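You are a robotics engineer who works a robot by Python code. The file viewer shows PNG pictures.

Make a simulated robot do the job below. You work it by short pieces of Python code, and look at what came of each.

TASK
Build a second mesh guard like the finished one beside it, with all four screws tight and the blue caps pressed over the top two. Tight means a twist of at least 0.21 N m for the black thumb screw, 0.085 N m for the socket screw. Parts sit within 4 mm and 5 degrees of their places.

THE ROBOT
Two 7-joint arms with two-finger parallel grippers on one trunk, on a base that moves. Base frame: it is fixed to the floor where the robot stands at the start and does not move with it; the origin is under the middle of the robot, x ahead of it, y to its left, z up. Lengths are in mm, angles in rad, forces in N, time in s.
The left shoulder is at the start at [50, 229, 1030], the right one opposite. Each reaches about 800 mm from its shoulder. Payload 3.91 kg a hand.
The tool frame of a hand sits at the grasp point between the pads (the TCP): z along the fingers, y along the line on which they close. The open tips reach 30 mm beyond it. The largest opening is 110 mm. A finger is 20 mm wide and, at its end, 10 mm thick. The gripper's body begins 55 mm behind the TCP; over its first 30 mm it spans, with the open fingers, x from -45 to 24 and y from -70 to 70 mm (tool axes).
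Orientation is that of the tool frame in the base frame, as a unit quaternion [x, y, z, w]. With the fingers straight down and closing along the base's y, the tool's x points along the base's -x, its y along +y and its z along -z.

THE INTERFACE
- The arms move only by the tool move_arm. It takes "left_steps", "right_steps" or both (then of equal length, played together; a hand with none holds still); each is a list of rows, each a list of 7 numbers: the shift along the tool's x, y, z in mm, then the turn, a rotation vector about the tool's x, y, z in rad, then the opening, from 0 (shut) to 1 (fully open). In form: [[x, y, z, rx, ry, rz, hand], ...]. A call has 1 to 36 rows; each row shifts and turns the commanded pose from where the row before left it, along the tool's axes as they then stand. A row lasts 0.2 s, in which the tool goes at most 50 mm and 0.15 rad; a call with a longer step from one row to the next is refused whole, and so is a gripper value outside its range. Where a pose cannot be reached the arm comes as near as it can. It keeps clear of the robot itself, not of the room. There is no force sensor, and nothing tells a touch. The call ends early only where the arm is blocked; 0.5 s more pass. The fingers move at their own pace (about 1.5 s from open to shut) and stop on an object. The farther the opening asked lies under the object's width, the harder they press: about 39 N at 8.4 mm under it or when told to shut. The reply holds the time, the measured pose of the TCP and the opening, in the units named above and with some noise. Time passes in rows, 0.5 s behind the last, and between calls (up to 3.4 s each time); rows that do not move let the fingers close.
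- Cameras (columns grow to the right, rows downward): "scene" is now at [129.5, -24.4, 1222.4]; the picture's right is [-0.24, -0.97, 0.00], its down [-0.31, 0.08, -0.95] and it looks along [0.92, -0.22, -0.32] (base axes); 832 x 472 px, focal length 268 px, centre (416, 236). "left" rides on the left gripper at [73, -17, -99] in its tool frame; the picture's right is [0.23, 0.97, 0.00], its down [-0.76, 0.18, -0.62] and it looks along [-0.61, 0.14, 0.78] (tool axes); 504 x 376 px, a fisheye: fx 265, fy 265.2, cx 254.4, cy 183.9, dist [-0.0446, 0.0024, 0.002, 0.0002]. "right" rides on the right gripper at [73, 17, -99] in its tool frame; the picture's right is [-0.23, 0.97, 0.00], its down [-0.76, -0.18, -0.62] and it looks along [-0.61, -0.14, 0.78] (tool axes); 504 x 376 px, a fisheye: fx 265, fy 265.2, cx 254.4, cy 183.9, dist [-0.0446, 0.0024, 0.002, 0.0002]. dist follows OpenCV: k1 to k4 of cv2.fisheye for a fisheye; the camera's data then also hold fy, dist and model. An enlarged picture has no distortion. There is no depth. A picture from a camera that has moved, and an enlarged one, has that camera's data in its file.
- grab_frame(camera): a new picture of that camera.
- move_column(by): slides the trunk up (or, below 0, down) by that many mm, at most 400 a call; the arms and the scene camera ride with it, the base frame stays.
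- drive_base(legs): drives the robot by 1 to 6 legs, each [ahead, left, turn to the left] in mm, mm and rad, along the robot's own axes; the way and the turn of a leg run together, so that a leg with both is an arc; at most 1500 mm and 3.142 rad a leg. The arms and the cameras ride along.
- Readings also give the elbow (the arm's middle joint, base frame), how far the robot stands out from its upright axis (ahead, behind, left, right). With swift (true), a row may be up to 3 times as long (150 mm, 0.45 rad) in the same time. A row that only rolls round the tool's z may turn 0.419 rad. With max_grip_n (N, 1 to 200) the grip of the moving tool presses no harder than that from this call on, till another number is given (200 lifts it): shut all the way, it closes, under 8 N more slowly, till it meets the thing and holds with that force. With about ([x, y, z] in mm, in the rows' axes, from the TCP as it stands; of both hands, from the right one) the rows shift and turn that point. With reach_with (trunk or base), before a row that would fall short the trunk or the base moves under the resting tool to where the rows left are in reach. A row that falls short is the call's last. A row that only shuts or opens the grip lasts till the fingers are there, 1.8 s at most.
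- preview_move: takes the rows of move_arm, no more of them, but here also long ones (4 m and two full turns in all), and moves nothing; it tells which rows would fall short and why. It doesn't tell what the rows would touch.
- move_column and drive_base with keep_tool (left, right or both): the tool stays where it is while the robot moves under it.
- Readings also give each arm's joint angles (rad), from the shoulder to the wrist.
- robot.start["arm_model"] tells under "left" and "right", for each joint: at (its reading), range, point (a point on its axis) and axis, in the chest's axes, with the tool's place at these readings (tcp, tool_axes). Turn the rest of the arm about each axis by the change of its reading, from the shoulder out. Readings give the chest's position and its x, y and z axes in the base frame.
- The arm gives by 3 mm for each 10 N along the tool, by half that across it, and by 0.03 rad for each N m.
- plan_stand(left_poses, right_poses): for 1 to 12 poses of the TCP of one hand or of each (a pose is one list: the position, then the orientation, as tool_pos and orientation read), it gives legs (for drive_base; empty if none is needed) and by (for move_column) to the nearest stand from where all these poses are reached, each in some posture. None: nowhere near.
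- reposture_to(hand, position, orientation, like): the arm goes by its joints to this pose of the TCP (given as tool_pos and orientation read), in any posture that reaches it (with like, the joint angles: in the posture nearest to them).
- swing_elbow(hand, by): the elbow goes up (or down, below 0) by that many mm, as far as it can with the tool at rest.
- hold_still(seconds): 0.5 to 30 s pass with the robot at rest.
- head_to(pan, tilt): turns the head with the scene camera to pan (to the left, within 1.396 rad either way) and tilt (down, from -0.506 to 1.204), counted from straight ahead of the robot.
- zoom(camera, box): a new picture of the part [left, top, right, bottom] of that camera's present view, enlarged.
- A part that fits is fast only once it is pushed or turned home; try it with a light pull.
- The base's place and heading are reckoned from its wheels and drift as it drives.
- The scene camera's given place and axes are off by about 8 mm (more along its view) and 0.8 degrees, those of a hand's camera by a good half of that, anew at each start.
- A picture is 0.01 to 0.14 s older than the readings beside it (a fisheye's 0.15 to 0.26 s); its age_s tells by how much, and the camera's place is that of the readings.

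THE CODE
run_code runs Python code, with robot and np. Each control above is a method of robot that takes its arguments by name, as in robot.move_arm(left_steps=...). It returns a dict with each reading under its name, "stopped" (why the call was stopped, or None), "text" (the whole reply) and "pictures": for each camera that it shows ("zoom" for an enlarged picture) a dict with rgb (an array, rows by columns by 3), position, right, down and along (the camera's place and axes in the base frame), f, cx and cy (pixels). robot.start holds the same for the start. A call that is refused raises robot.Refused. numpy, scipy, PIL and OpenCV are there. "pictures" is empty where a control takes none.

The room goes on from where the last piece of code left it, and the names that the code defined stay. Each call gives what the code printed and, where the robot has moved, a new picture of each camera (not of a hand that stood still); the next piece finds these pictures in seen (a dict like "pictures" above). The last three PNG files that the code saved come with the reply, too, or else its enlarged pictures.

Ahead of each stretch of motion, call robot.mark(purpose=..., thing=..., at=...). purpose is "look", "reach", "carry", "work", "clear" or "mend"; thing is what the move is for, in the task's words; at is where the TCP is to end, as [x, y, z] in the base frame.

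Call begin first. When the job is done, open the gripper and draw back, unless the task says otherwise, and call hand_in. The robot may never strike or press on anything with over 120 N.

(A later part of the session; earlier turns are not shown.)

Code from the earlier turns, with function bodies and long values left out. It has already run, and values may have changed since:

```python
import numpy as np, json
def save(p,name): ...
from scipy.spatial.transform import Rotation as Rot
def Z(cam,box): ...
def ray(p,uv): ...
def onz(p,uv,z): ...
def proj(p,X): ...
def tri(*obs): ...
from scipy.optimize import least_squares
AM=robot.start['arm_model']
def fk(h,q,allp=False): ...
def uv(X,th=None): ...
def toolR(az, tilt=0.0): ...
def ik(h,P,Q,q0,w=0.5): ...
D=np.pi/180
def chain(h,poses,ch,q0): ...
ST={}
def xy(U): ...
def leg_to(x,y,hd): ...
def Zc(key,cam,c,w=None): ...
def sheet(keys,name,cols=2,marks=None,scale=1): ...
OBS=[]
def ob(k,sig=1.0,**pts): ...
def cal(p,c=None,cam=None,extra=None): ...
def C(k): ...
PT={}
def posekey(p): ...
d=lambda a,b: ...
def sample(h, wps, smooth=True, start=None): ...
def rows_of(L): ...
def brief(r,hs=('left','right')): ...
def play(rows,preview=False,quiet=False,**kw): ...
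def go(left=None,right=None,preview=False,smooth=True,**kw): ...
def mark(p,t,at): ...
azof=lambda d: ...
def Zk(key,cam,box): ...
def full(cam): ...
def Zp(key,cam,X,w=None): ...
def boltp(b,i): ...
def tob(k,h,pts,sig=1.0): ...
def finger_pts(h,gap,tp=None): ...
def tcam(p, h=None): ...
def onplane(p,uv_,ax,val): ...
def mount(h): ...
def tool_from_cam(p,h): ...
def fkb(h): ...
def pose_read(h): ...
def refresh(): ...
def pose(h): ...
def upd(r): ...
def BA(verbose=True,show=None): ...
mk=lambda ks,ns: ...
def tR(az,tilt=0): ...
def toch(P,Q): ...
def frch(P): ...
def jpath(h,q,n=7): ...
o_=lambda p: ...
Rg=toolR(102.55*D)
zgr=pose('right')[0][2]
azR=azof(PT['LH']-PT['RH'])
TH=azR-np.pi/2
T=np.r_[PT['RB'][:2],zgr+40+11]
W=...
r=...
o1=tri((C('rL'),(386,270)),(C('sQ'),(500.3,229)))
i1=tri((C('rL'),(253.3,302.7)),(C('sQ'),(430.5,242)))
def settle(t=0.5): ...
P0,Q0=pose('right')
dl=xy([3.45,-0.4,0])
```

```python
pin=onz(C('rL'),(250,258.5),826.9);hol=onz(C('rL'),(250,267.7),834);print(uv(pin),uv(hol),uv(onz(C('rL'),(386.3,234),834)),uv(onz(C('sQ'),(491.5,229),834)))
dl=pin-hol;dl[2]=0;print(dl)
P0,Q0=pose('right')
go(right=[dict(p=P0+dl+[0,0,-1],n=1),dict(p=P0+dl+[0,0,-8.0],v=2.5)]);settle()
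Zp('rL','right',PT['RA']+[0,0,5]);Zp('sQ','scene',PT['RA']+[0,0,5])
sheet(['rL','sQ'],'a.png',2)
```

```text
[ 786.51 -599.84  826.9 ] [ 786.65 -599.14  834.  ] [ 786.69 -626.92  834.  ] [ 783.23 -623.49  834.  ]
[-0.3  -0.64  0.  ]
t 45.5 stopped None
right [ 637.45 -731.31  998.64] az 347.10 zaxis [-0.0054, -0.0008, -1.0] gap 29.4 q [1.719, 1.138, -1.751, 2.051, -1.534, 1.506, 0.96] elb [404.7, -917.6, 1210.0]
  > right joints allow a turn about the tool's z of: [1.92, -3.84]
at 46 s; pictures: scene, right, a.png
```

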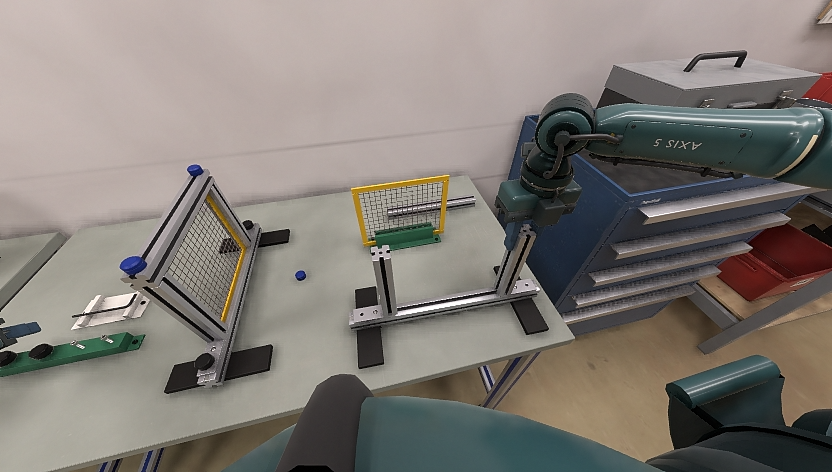

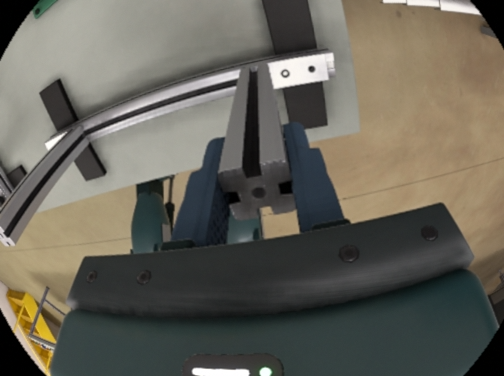

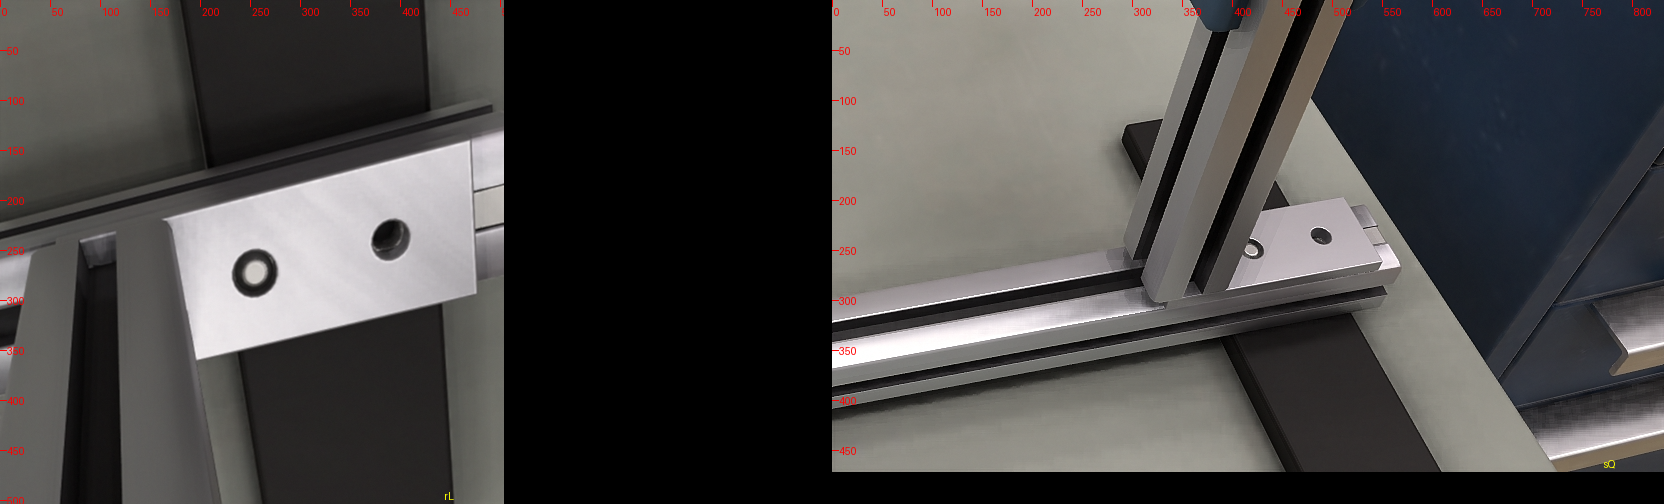

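```python
P0,Q0=pose('right')
mark('clear','post for the right end',P0+[0,0,90])
play({'right':[[0,0,0,0,0,0,0.45]]},quiet=True)
go(right=[dict(p=P0+[0,0,90],v=35)]);settle()
Zc('lQ','left',(255,178));Zc('lR','left',(190,135));Zc('lS','left',(405,110),110)
Zk('sR','scene',[0,290,139,369]);Zk('sS','scene',[0,310,139,389])
Zp('rM','right',PT['RB']+[0,0,180]);Zp('rN','right',PT['RA']);Zp('sT','scene',PT['RB']+[0,0,90],170)
sheet(['lQ','lR','lS','rM','rN'],'a.png',3);sheet(['sS'],'b.png',1,scale=2);sheet(['sT'],'c.png',1)
```

```text
t 48.1 stopped None
right [ 637.52 -730.54 1089.31] az 347.14 zaxis [-0.0025, -0.0017, -1.0] gap 49.8 q [1.901, 1.121, -1.66, 2.014, -1.351, 1.7, 0.955] elb [405.0, -914.4, 1237.4]
  > right joints allow a turn about the tool's z of: [2.094, -3.84]
at 49 s; pictures: scene, right, a.png, b.png, c.png
```

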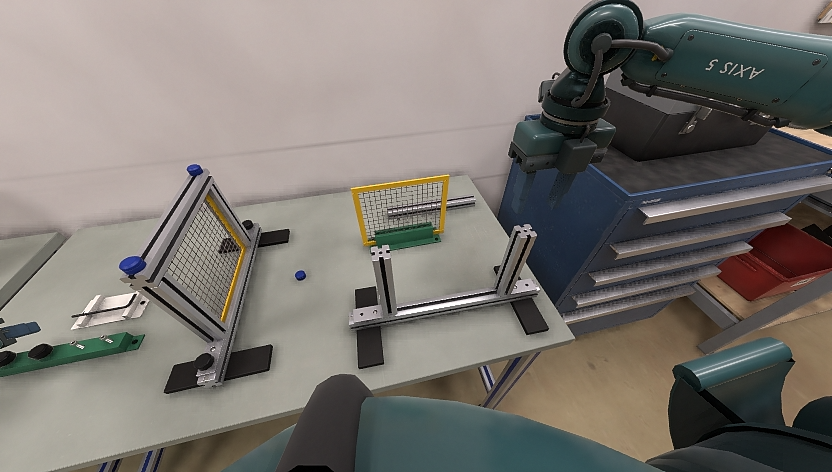

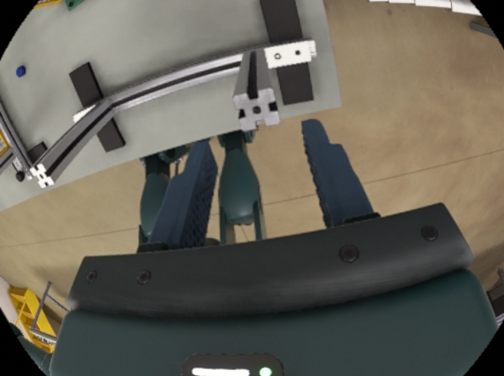

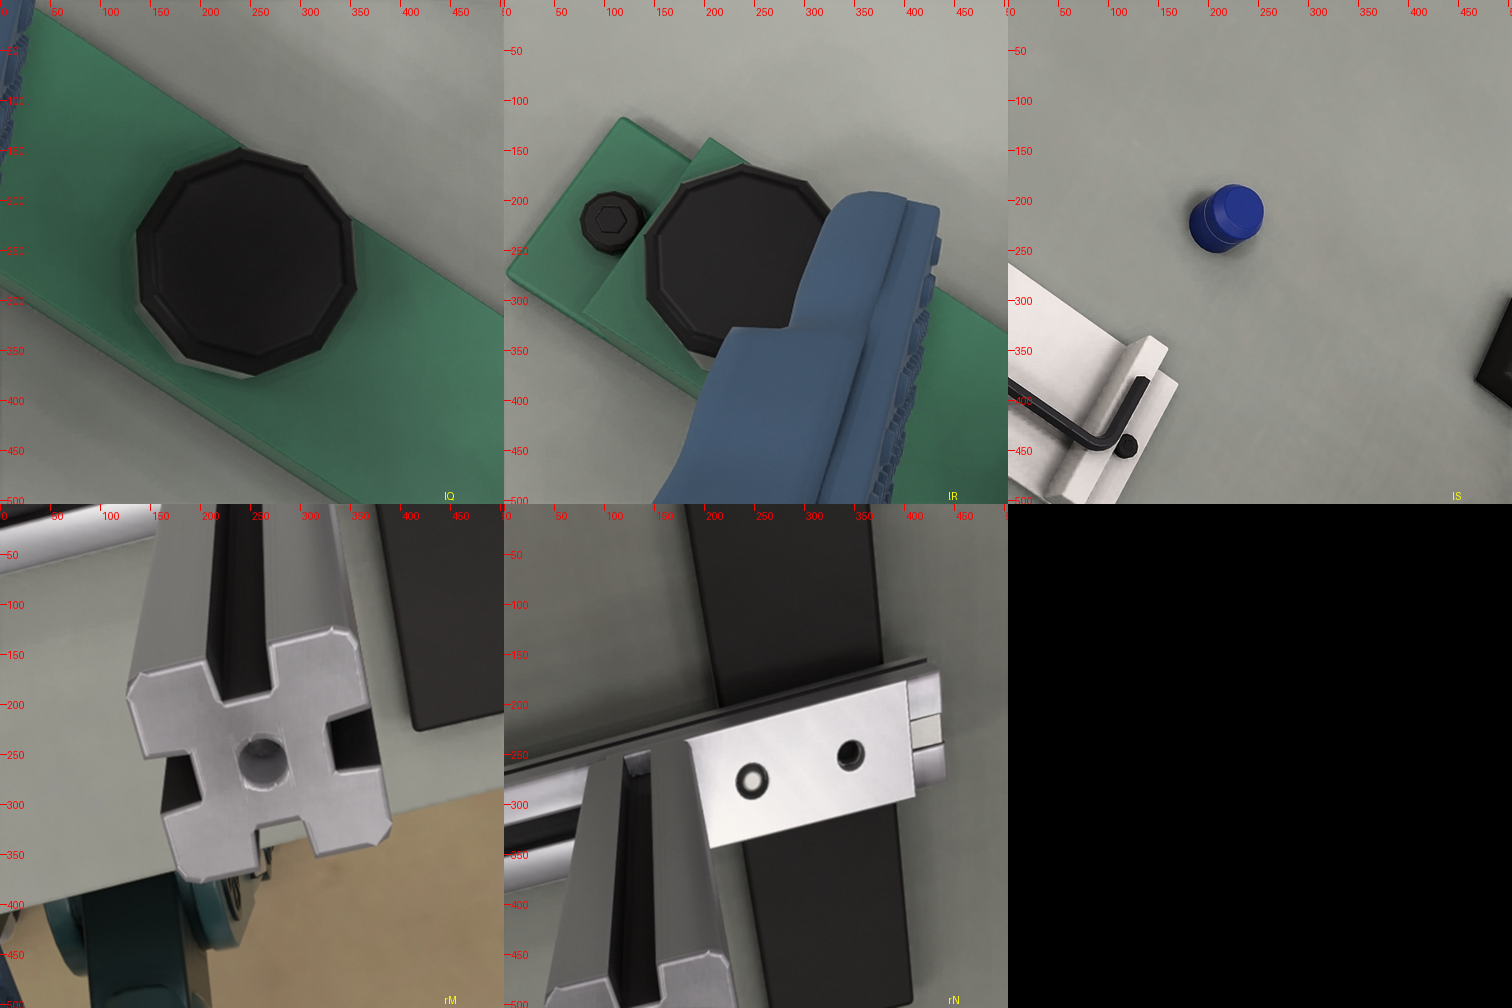

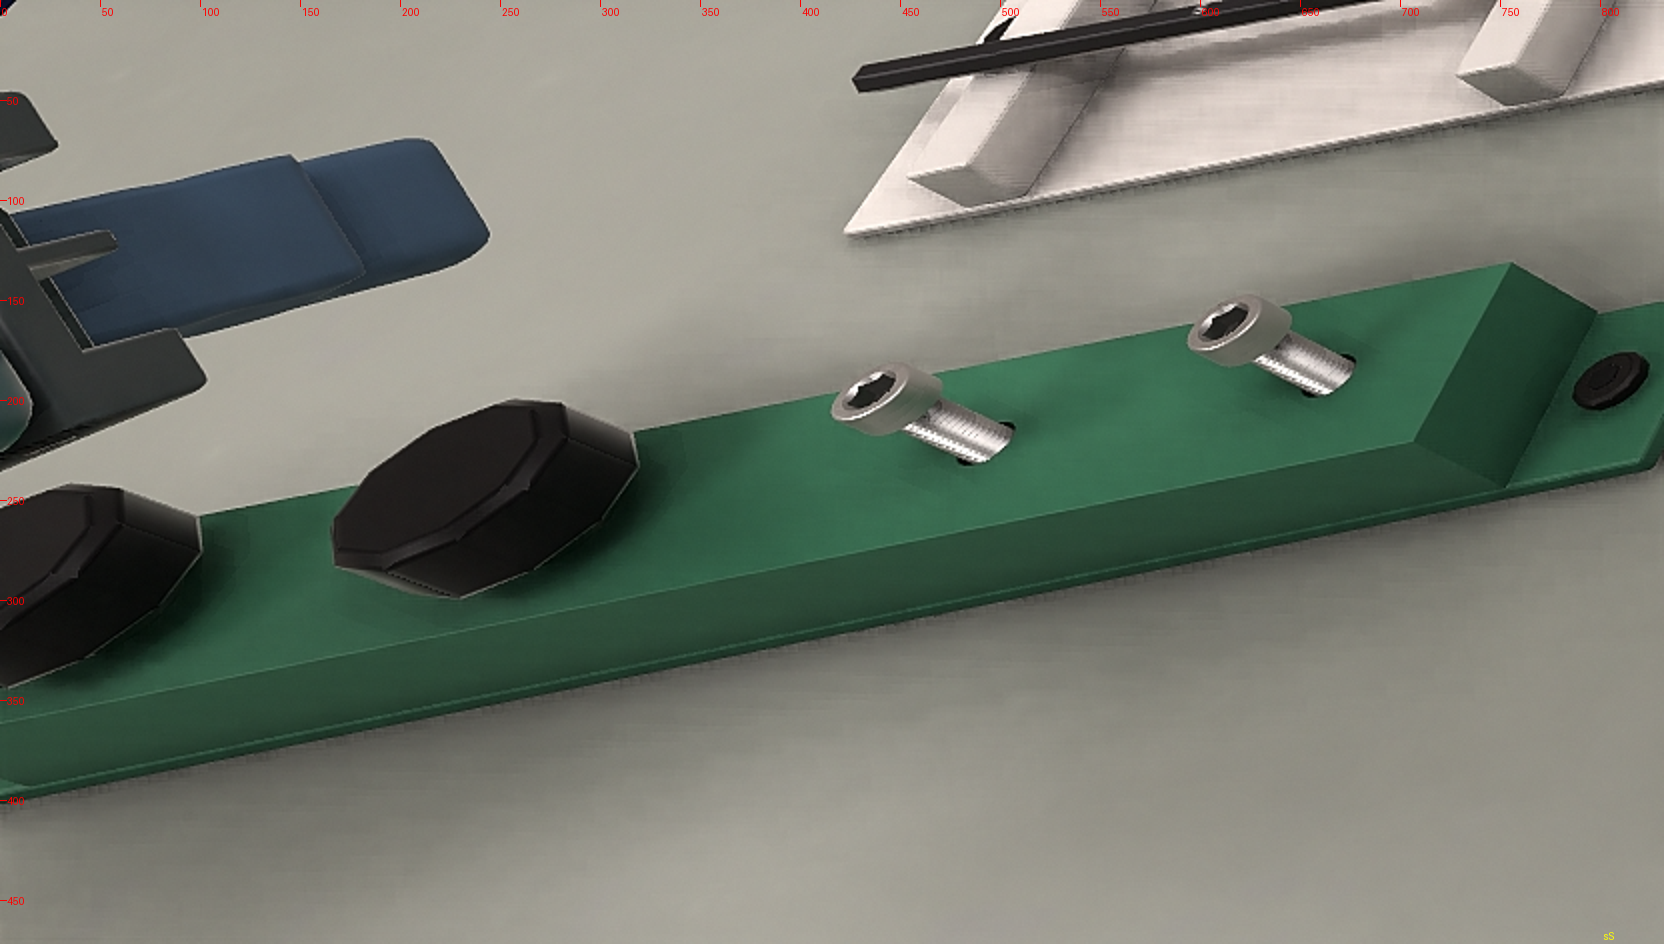

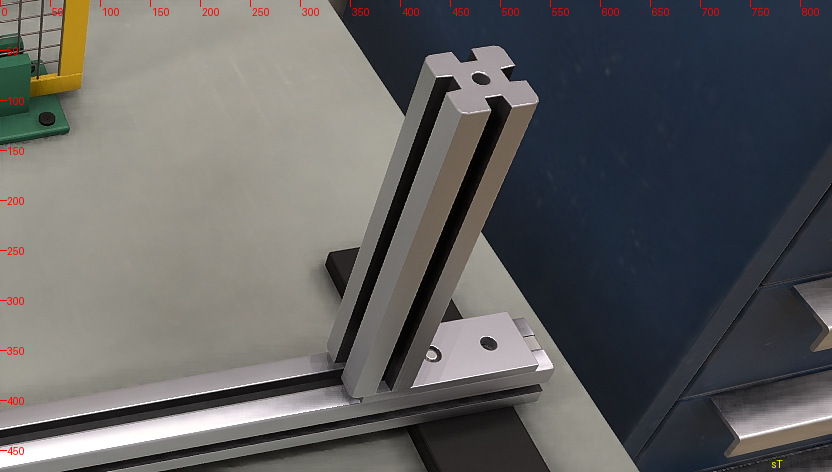

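```python
V=[(243,148),(307,166),(350,219),(356,289),(322,348),(256,375),(189,357),(141,301),(137,230),(176,172)]
K2,e=tri((C('lQ'),(248,260.5)),(C('sS'),(225,240)));print(K2,e,uv(K2))
Pv=np.array([onz(C('lQ'),v,K2[2]-1.5) for v in V]);cen=Pv.mean(0);print(cen,np.linalg.norm(Pv-cen,axis=1),[round(((azof(p-cen)-TH)/D)%36,1) for p in Pv])
def height_on(p,uv_,XY):
    o,d_=ray(p,uv_);t=((np.array(XY[:2])-o[:2])@d_[:2])/(d_[:2]@d_[:2]);X=o+t*d_;return X
top=onz(C('sS'),(282.5,201.5),K2[2]-1.5);print('vertex top',top,'bottom',height_on(C('sS'),(316.5,220),top))
# block corner heights
cb=onz(C('sS'),(752,243),785);print('block bottom',cb,'top',height_on(C('sS'),(706.5,220.5),cb))
for zb in(805,810,815):
    s1=onz(C('sS'),(493,221),zb);print(zb,uv(s1),'head top',height_on(C('sS'),(434.5,195),s1),'under head',height_on(C('sS'),(453,203),s1))
print(pose('left'))
print('cap1',uv(onz(C('lS'),(236,209),796)))
```

```text
[890.16 156.67 824.2 ] [0.24, 0.24] [832.09 352.92 824.2 ]
[890.24 156.64 822.7 ] [13.75 13.78 13.66 13.71 13.91 13.92 13.79 13.94 13.93 13.78] [np.float64(1.0), np.float64(2.5), np.float64(3.0), np.float64(2.2), np.float64(2.8), np.float64(2.2), np.float64(3.0), np.float64(1.9), np.float64(2.1), np.float64(2.2)]
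vertex top [900.45 147.3  822.7 ] bottom [899.7  147.94 810.18]
block bottom [850.91  33.65 785.  ] top [850.85  33.72 804.22]
805 [834.79 294.22 805.  ] head top [879.53  98.91 825.98] under head [879.58  98.86 819.53]
810 [831.58 288.36 810.  ] head top [875.08  93.92 830.78] under head [875.13  93.88 824.4 ]
815 [828.36 282.5  815.  ] head top [870.63  88.94 835.58] under head [870.68  88.89 829.26]
(array([882.02, 159.01, 886.91]), array([[ 0.7 ,  0.21,  0.69],
       [ 0.14, -0.98,  0.15],
       [ 0.7 , -0.01, -0.71]]))
cap1 [1046.65  258.4   796.  ]
at 49 s; pictures: none, as the robot has not moved
```

```python
KT=np.array([-5.1,0,24.3])  # knob centre in the tool frame
Rk=tR(38.3,45);kc=np.r_[K2[:2],K2[2]-7]
T=kc-Rk@KT
mark('reach','black thumb screw',T)
go(left=[dict(p=T+[0,0,25],R=Rk,g=0.38,v=20),dict(p=T,v=10)]);settle()
Zc('lQ','left',(258,150),130);Zk('sS','scene',[0,310,139,389])
sheet(['lQ'],'a.png',1,scale=2,marks={'lQ':proj(C('lQ'),[K2,pose('left')[0]+pose('left')[1]@KT+[0,0,7]])});sheet(['sS'],'b.png',1,scale=2,marks={'sS':proj(C('sS'),finger_pts('left',ST['left_finger_gap']))})
p=C('sD');print('finished: pin',uv(onz(p,(331,166),827)),'corners',uv(onz(p,(198,320),828)),uv(onz(p,(320,297),828)))
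e=(onz(p,(198,320),828)+onz(p,(320,297),828))/2;pin=onz(p,(331,166),827);h=pin+(e-pin)/np.linalg.norm(e-pin)*28;print(np.linalg.norm(e-pin),'knob top',height_on(p,(240,221),h))
```

```text
t 50.1 stopped None
left [878.01 151.38 837.68] az 25.52 zaxis [0.6428, 0.3032, -0.7035] gap 42.0 q [1.15, 1.339, -1.796, 1.323, -2.581, 0.463, 1.471] elb [514.7, 108.2, 1149.1]
  > left joints allow a turn about the tool's z of: [4.887, -1.745]
finished: pin [768.31  21.18 827.  ] corners [721.97  32.91 828.  ] [722.71   3.06 828.  ]
46.08941344797365 knob top [ 725.4  -147.45  845.15]
at 51 s; pictures: scene, left, a.png, b.png
```

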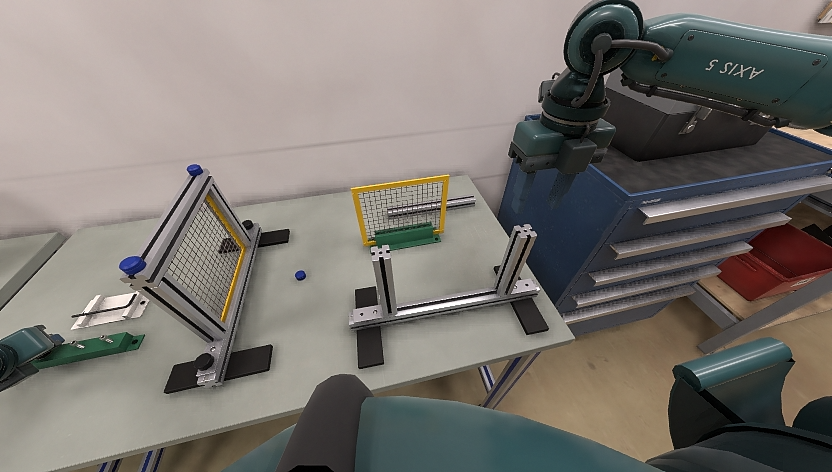

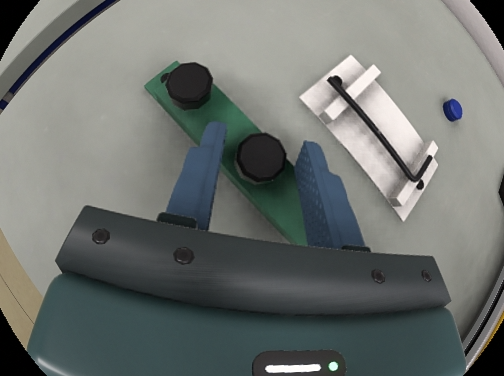

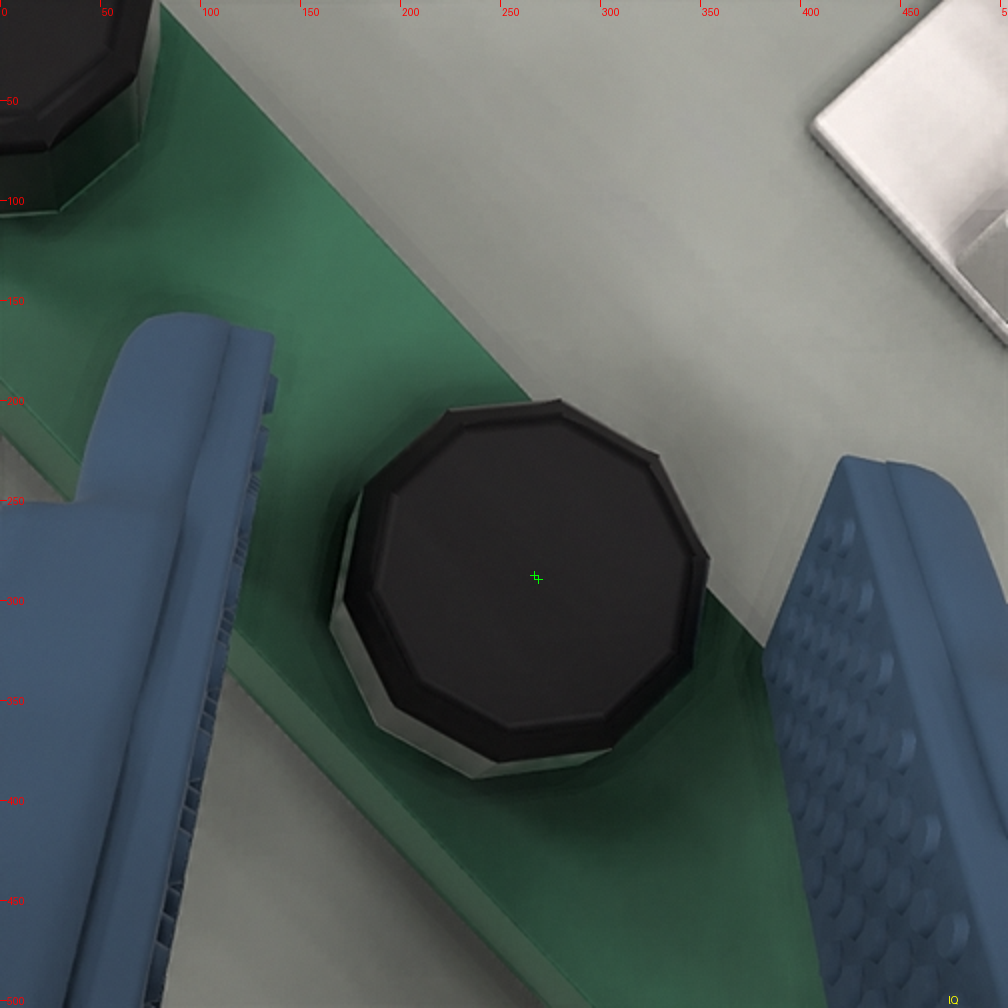

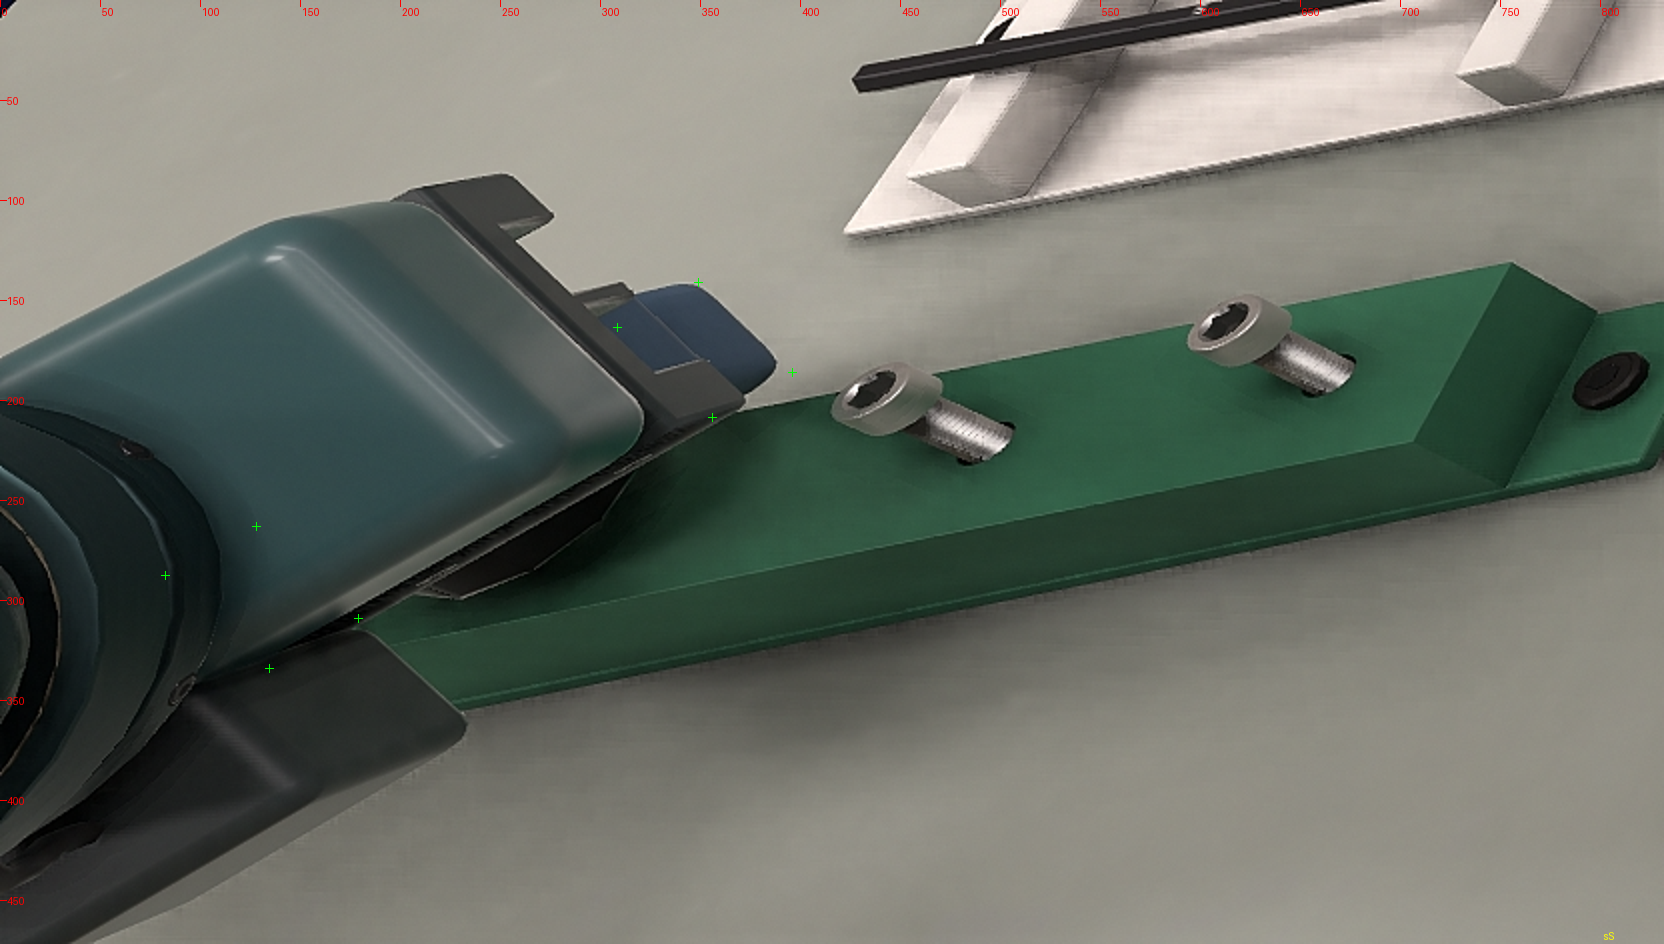

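```python
V=np.array([(448,410),(560,400),(658,456),(710,558),(693,667),(612,748),(497,763),(397,706),(345,600),(363,490)])/2-0.25
Pv=np.array([onz(C('lQ'),v,822.7) for v in V]);cen=Pv.mean(0);print(cen,np.linalg.norm(Pv-cen,axis=1).mean(),C('lQ')['position'])
P0,Q0=pose('left');print('knob in tool',Q0.T@(np.r_[cen[:2],817.2]-P0))
play({'left':[[0,0,0,0,0,0,0]]},max_grip_n=30)
P0,Q0=pose('left');PG,QG=P0,Q0
mark('carry','black thumb screw',P0+[0,0,60])
go(left=[dict(p=P0+[0,0,25],v=9),dict(p=P0+[0,0,62],v=20)]);settle()
Zc('lQ','left',(258,150),130);Zk('sS','scene',[0,300,139,379])
sheet(['lQ'],'a.png',1,scale=2);sheet(['sS'],'b.png',1,scale=2)
```

```text
[890.25 157.11 822.7 ] 13.85659425323262 [852.4  161.98 958.21]
knob in tool [-4.95 -0.06 24.08]
t 51.7 stopped None
left [877.97 151.38 837.67] az 25.50 zaxis [0.6426, 0.3031, -0.7037] gap 26.7 q [1.15, 1.339, -1.796, 1.323, -2.58, 0.463, 1.471] elb [514.7, 108.2, 1149.1]
  > left joints allow a turn about the tool's z of: [4.887, -1.745]
t 53.2 stopped None
left [878.74 150.9  899.64] az 25.64 zaxis [0.641, 0.3044, -0.7046] gap 26.7 q [1.265, 1.445, -1.738, 1.452, -2.4, 0.583, 1.227] elb [491.2, 120.8, 1168.4]
  > left joints allow a turn about the tool's z of: [4.363, -1.745]
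at 54 s; pictures: scene, left, a.png, b.png
```

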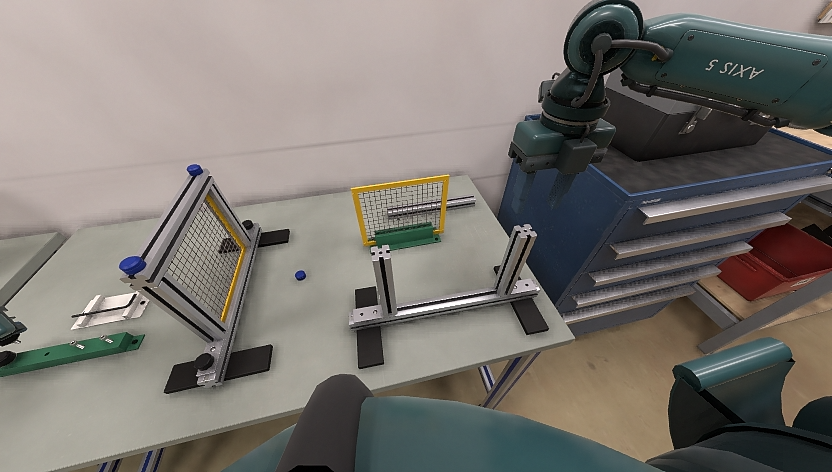

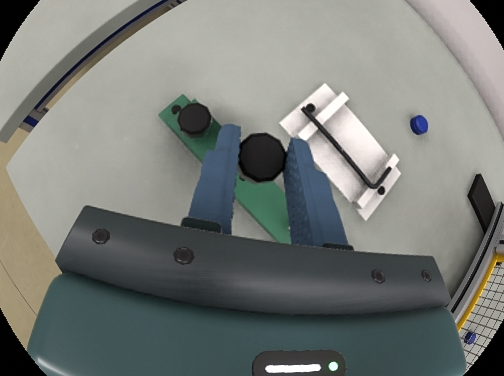

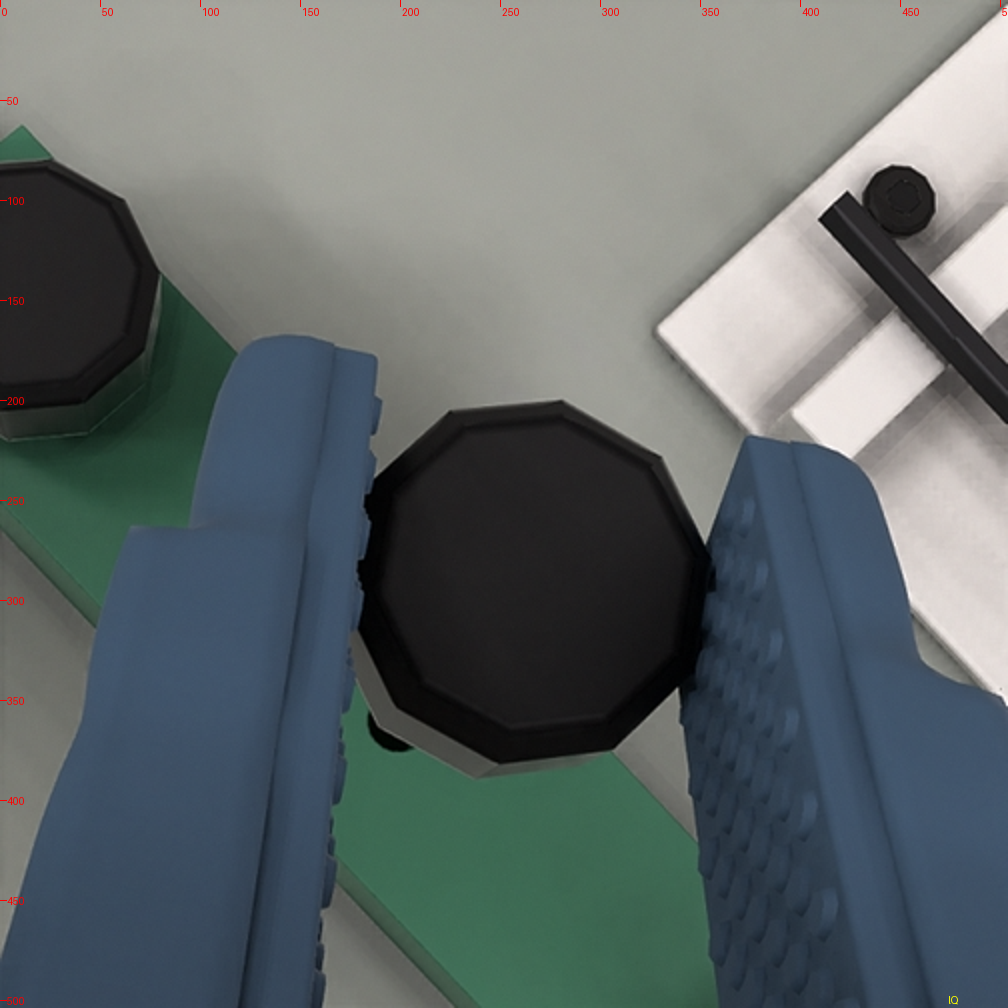

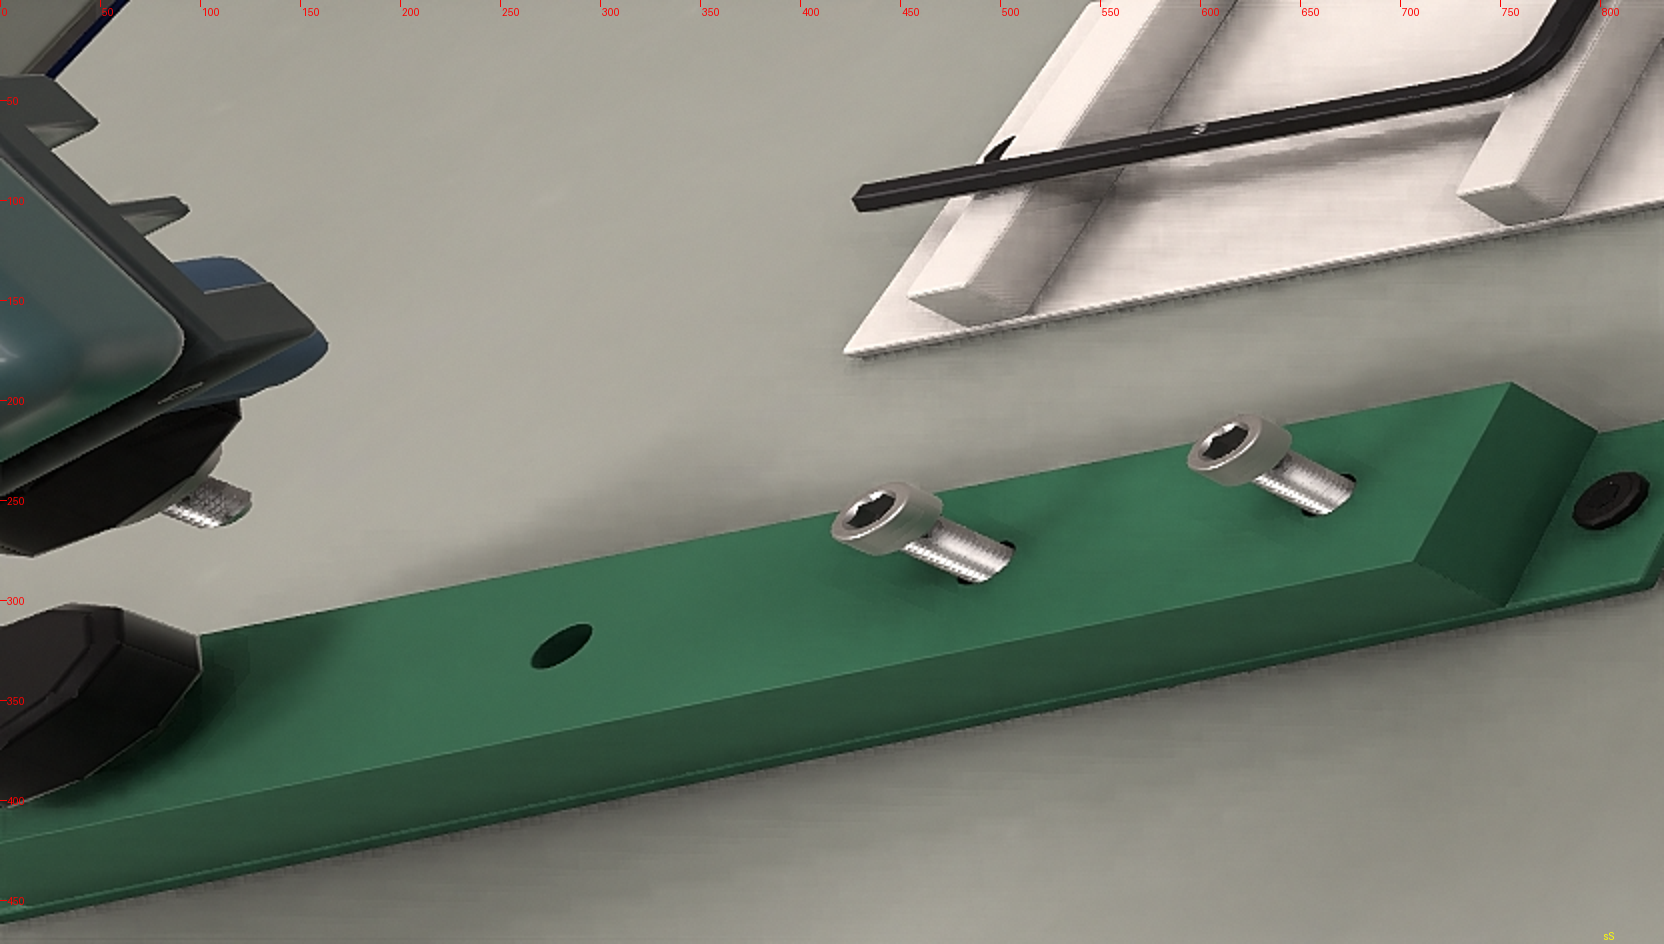

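```python
P0,Q0=pose('left');kc=P0+Q0@np.array([-4.95,0,24.1]);print('knob centre',kc,'tip',height_on(C('sS'),(114,255),kc),'collar',height_on(C('sS'),(88,244),kc), 'block',height_on(C('sS'),(280.5,323),K2))
KT=np.array([-4.95,0,24.1])
def kp(c,az,tilt=45,kt=None):
    R=tR(az,tilt);return dict(p=np.array(c)-R@(KT if kt is None else kt),R=R)
def ikE(h,P,Q,q0,ez):
    lim=np.array(AM[h]['range']);q0=np.clip(q0,lim[:,0]+0.051,lim[:,1]-0.051)
    def f(q):
        p,R,pts=fk(h,q,True);return np.r_[p-P,200*Rot.from_matrix(R@Q.T).as_rotvec(),0.2*(q-q0),0.05*(frch(pts[3])[2]-ez)]
    s=least_squares(f,q0,bounds=(lim[:,0]+0.05,lim[:,1]-0.05),max_nfev=100);return s.x,np.linalg.norm(s.fun[:6])
q=np.array(ST['left_joint angles'])
for ez in (1100,1040,980,940):
    q,e=ikE('left',*toch(P0,Q0),q,ez);print(ez,q,round(e,2),uv(frch(fk('left',q,True)[2][3])))
LO=PT['LO']
W=[kp(xy([760,200,910]),30),kp(xy([725,60,915]),15),kp(xy([725,-80,915]),0),kp(LO+[0,0,60],-5),kp(LO+[0,0,15],-5)]+[kp(LO+[0,0,15],a) for a in range(-15,-131,-10)]
L=sample('left',W)
o=chain('left',[toch(p,Q) for p,Q,g in L],np.zeros(3),q)
for e,l in list(zip(o,L))[::2]: print(round(e[0],1),e[1],uv(frch(e[2])).round(),uv(l[0]-190*l[1][:,2]).round())
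```

```text
knob centre [891.23 156.63 878.84] tip [891.   156.82 857.39] collar [891.14 156.7  864.94] block [890.04 156.77 805.98]
1100 [ 0.13  1.29 -0.32  1.45 -2.44  0.76  0.9 ] 0.0 [ 427.08  216.47 1100.3 ]
1040 [ 0.04  1.06  0.03  1.45 -2.53  0.9   0.65] 0.0 [ 424.36  191.37 1040.06]
980 [ 0.12  0.8   0.29  1.45 -2.67  1.05  0.36] 0.0 [443.82 146.66 980.08]
940 [ 0.22  0.6   0.47  1.45 -2.81  1.14  0.13] 0.02 [474.71 104.43 947.79]
0.0 [ 0.22  0.6   0.47  1.45 -2.81  1.14  0.13] [475. 104. 948.] [ 717.  261. 1033.]
0.0 [ 0.05  0.52  0.52  1.76 -2.81  1.26  0.17] [436.  84. 927.] [ 683.  207. 1046.]
0.0 [-0.07  0.45  0.53  2.03 -2.81  1.36  0.21] [402.  62. 914.] [ 649.  153. 1059.]
0.0 [-0.19  0.38  0.49  2.25 -2.81  1.42  0.22] [371.  40. 906.] [ 619.  100. 1066.]
0.0 [-0.3   0.36  0.39  2.42 -2.81  1.43  0.25] [339.  32. 909.] [ 594.   47. 1069.]
20.6 [-0.34  0.54  0.17  2.46 -2.81  1.37  0.44] [334.  79. 935.] [ 580.   -4. 1070.]
35.4 [ 0.15  1.15 -0.63  2.46 -2.81  1.26  1.12] [ 434.  199. 1055.] [ 578.  -55. 1070.]
22.6 [ 1.87  0.63 -2.52  2.46 -2.81  1.27  2.19] [ 654.  106. 1250.] [ 589. -113. 1065.]
0.0 [ 1.83  0.35 -2.43  2.39 -2.74  1.33  2.33] [ 696.   31. 1252.] [ 613. -180. 1054.]
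0.0 [ 1.76  0.18 -2.33  2.21 -2.64  1.32  2.3 ] [ 715.  -24. 1233.] [ 633. -238. 1039.]
0.0 [ 1.67  0.13 -2.37  2.12 -2.72  1.29  2.31] [ 720.  -36. 1205.] [ 637. -243. 1004.]
2.7 [ 1.78  0.06 -2.52  2.13 -2.81  1.13  2.39] [ 719.  -55. 1237.] [ 641. -221.  998.]
15.8 [ 1.46  0.48 -2.12  2.14 -2.81  1.07  1.67] [ 685.   63. 1147.] [ 650. -197.  998.]
4.8 [ 0.51  0.64 -1.11  2.13 -2.81  1.07  0.62] [537.  97. 967.] [ 663. -175.  998.]
0.0 [ 0.57  0.7  -1.15  2.11 -2.66  0.94  0.46] [543. 113. 984.] [ 679. -155.  998.]
0.0 [ 0.66  0.75 -1.21  2.06 -2.42  0.82  0.22] [ 554.  125. 1005.] [ 699. -138.  998.]
0.0 [ 0.75  0.77 -1.26  1.99 -2.15  0.75 -0.08] [ 566.  131. 1022.] [ 721. -125.  998.]
0.0 [ 0.81  0.77 -1.28  1.91 -1.86  0.75 -0.42] [ 577.  130. 1031.] [ 745. -117.  998.]
0.0 [ 0.84  0.74 -1.27  1.82 -1.64  0.84 -0.73] [ 587.  123. 1032.] [ 771. -112.  998.]
0.0 [ 0.87  0.69 -1.25  1.71 -1.49  0.97 -0.98] [ 598.  112. 1031.] [ 797. -112.  998.]
0.0 [ 0.9   0.62 -1.24  1.6  -1.39  1.11 -1.18] [ 613.   97. 1031.] [ 822. -117.  998.]
0.0 [ 0.94  0.56 -1.25  1.49 -1.33  1.25 -1.36] [ 628.   79. 1032.] [ 846. -125.  998.]
0.0 [ 0.97  0.49 -1.26  1.39 -1.3   1.37 -1.5 ] [ 642.   61. 1035.] [ 866. -136.  998.]
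at 54 s; pictures: none, as the robot has not moved
```

```python
def sim(h,W,every=2):
    L=sample(h,W);o=chain(h,[toch(p,Q) for p,Q,g in L],np.zeros(3),ST[h+'_joint angles'])
    for e,l in list(zip(o,L))[::every]+[(o[-1],L[-1])]: print(round(e[0],1),e[1],'elb',uv(frch(e[2])).round(),'wr',uv(l[0]-190*l[1][:,2]).round(),'tcp',uv(l[0]).round())
W=[dict(p=xy([725,190,1000]),R=tR(20,30)),dict(p=xy([690,30,1040]),R=tR(0,14)),dict(p=xy([715,-110,1000]),R=tR(-25,22)),kp(LO+[0,0,85],-40,42),dict(kp(LO+[0,0,55],-40),v=20)]
go(left=W,preview=True);sim('left',W)
go(left=W+[kp(LO+[0,0,15],-40),kp(LO+[0,0,15],-60),kp(LO+[0,0,15],-80),kp(LO+[0,0,15],-95)],preview=True)
```

```text
21 rows: every row is in reach
0.0 [ 1.27  1.44 -1.74  1.45 -2.39  0.58  1.22] elb [ 451.  227. 1169.] wr [ 717.  261. 1033.] tcp [822. 345. 899.]
0.0 [ 1.33  1.62 -1.67  1.78 -2.23  0.76  0.99] elb [ 398.  229. 1187.] wr [ 681.  220. 1087.] tcp [783. 283. 940.]
0.0 [ 1.38  1.76 -1.57  2.03 -2.04  0.95  0.81] elb [ 359.  225. 1197.] wr [ 650.  178. 1139.] tcp [744. 221. 980.]
0.0 [ 1.42  1.79 -1.48  2.21 -1.89  1.14  0.73] elb [ 350.  223. 1198.] wr [ 636.  133. 1178.] tcp [ 718.  158. 1008.]
0.0 [ 1.46  1.7  -1.41  2.33 -1.77  1.33  0.73] elb [ 375.  228. 1195.] wr [ 639.   83. 1202.] tcp [ 704.   94. 1024.]
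0.0 [ 1.49  1.55 -1.37  2.41 -1.67  1.47  0.79] elb [ 420.  230. 1191.] wr [ 643.   30. 1219.] tcp [ 693.   29. 1036.]
1.2 [ 1.41  1.36 -1.35  2.46 -1.76  1.42  0.83] elb [ 479.  223. 1180.] wr [ 645.  -26. 1201.] tcp [ 702.  -40. 1020.]
2.1 [ 1.14  1.11 -1.18  2.46 -1.96  1.44  0.82] elb [ 540.  197. 1132.] wr [ 651.  -79. 1174.] tcp [ 717. -110.  998.]
0.0 [ 1.05  0.91 -1.27  2.4  -2.27  1.31  0.82] elb [ 580.  162. 1092.] wr [ 661. -125. 1128.] tcp [ 745. -181.  967.]
0.0 [ 0.95  0.75 -1.35  2.26 -2.53  1.14  0.78] elb [ 600.  127. 1054.] wr [ 674. -163. 1078.] tcp [ 770. -242.  935.]
0.0 [ 0.87  0.74 -1.38  2.21 -2.68  1.03  0.79] elb [ 589.  124. 1037.] wr [ 671. -165. 1043.] tcp [ 773. -251.  908.]
0.0 [ 0.86  0.74 -1.39  2.21 -2.69  1.01  0.79] elb [ 587.  125. 1035.] wr [ 670. -164. 1038.] tcp [ 773. -251.  904.]
30 rows: every row is in reach
at 54 s; pictures: scene
```

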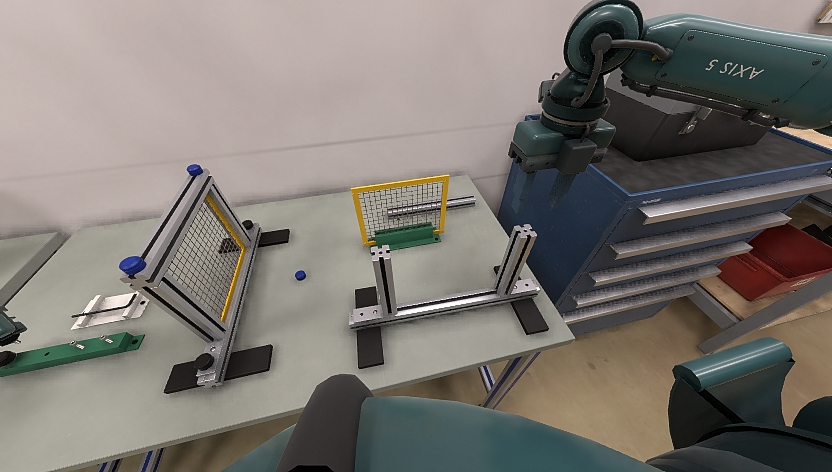

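```python
mark('carry','black thumb screw',W[-1]['p'])
go(left=W);settle()
P0,Q0=pose('left')
Zp('lT','left',LO+[0,0,15],130);Zp('sU','scene',LO+[0,0,25])
sheet(['lT'],'a.png',1,scale=2,marks={'lT':proj(C('lT'),[LO,PT['LA'],P0+Q0@KT+[0,0,7]])});sheet(['sU'],'b.png',1,scale=2,marks={'sU':proj(C('sU'),[LO,PT['LA'],P0+Q0@KT+[0,0,-21.5]])})
```

```text
t 58.2 stopped None
left [ 695.37 -416.32  903.47] az 306.89 zaxis [0.4219, -0.5645, -0.7095] gap 26.7 q [1.122, 0.752, -1.674, 2.21, -2.723, 0.929, 1.005] elb [630.2, -13.7, 1085.2]
  > left joints allow a turn about the tool's z of: [4.538, -3.316]
at 59 s; pictures: scene, left, a.png, b.png
```

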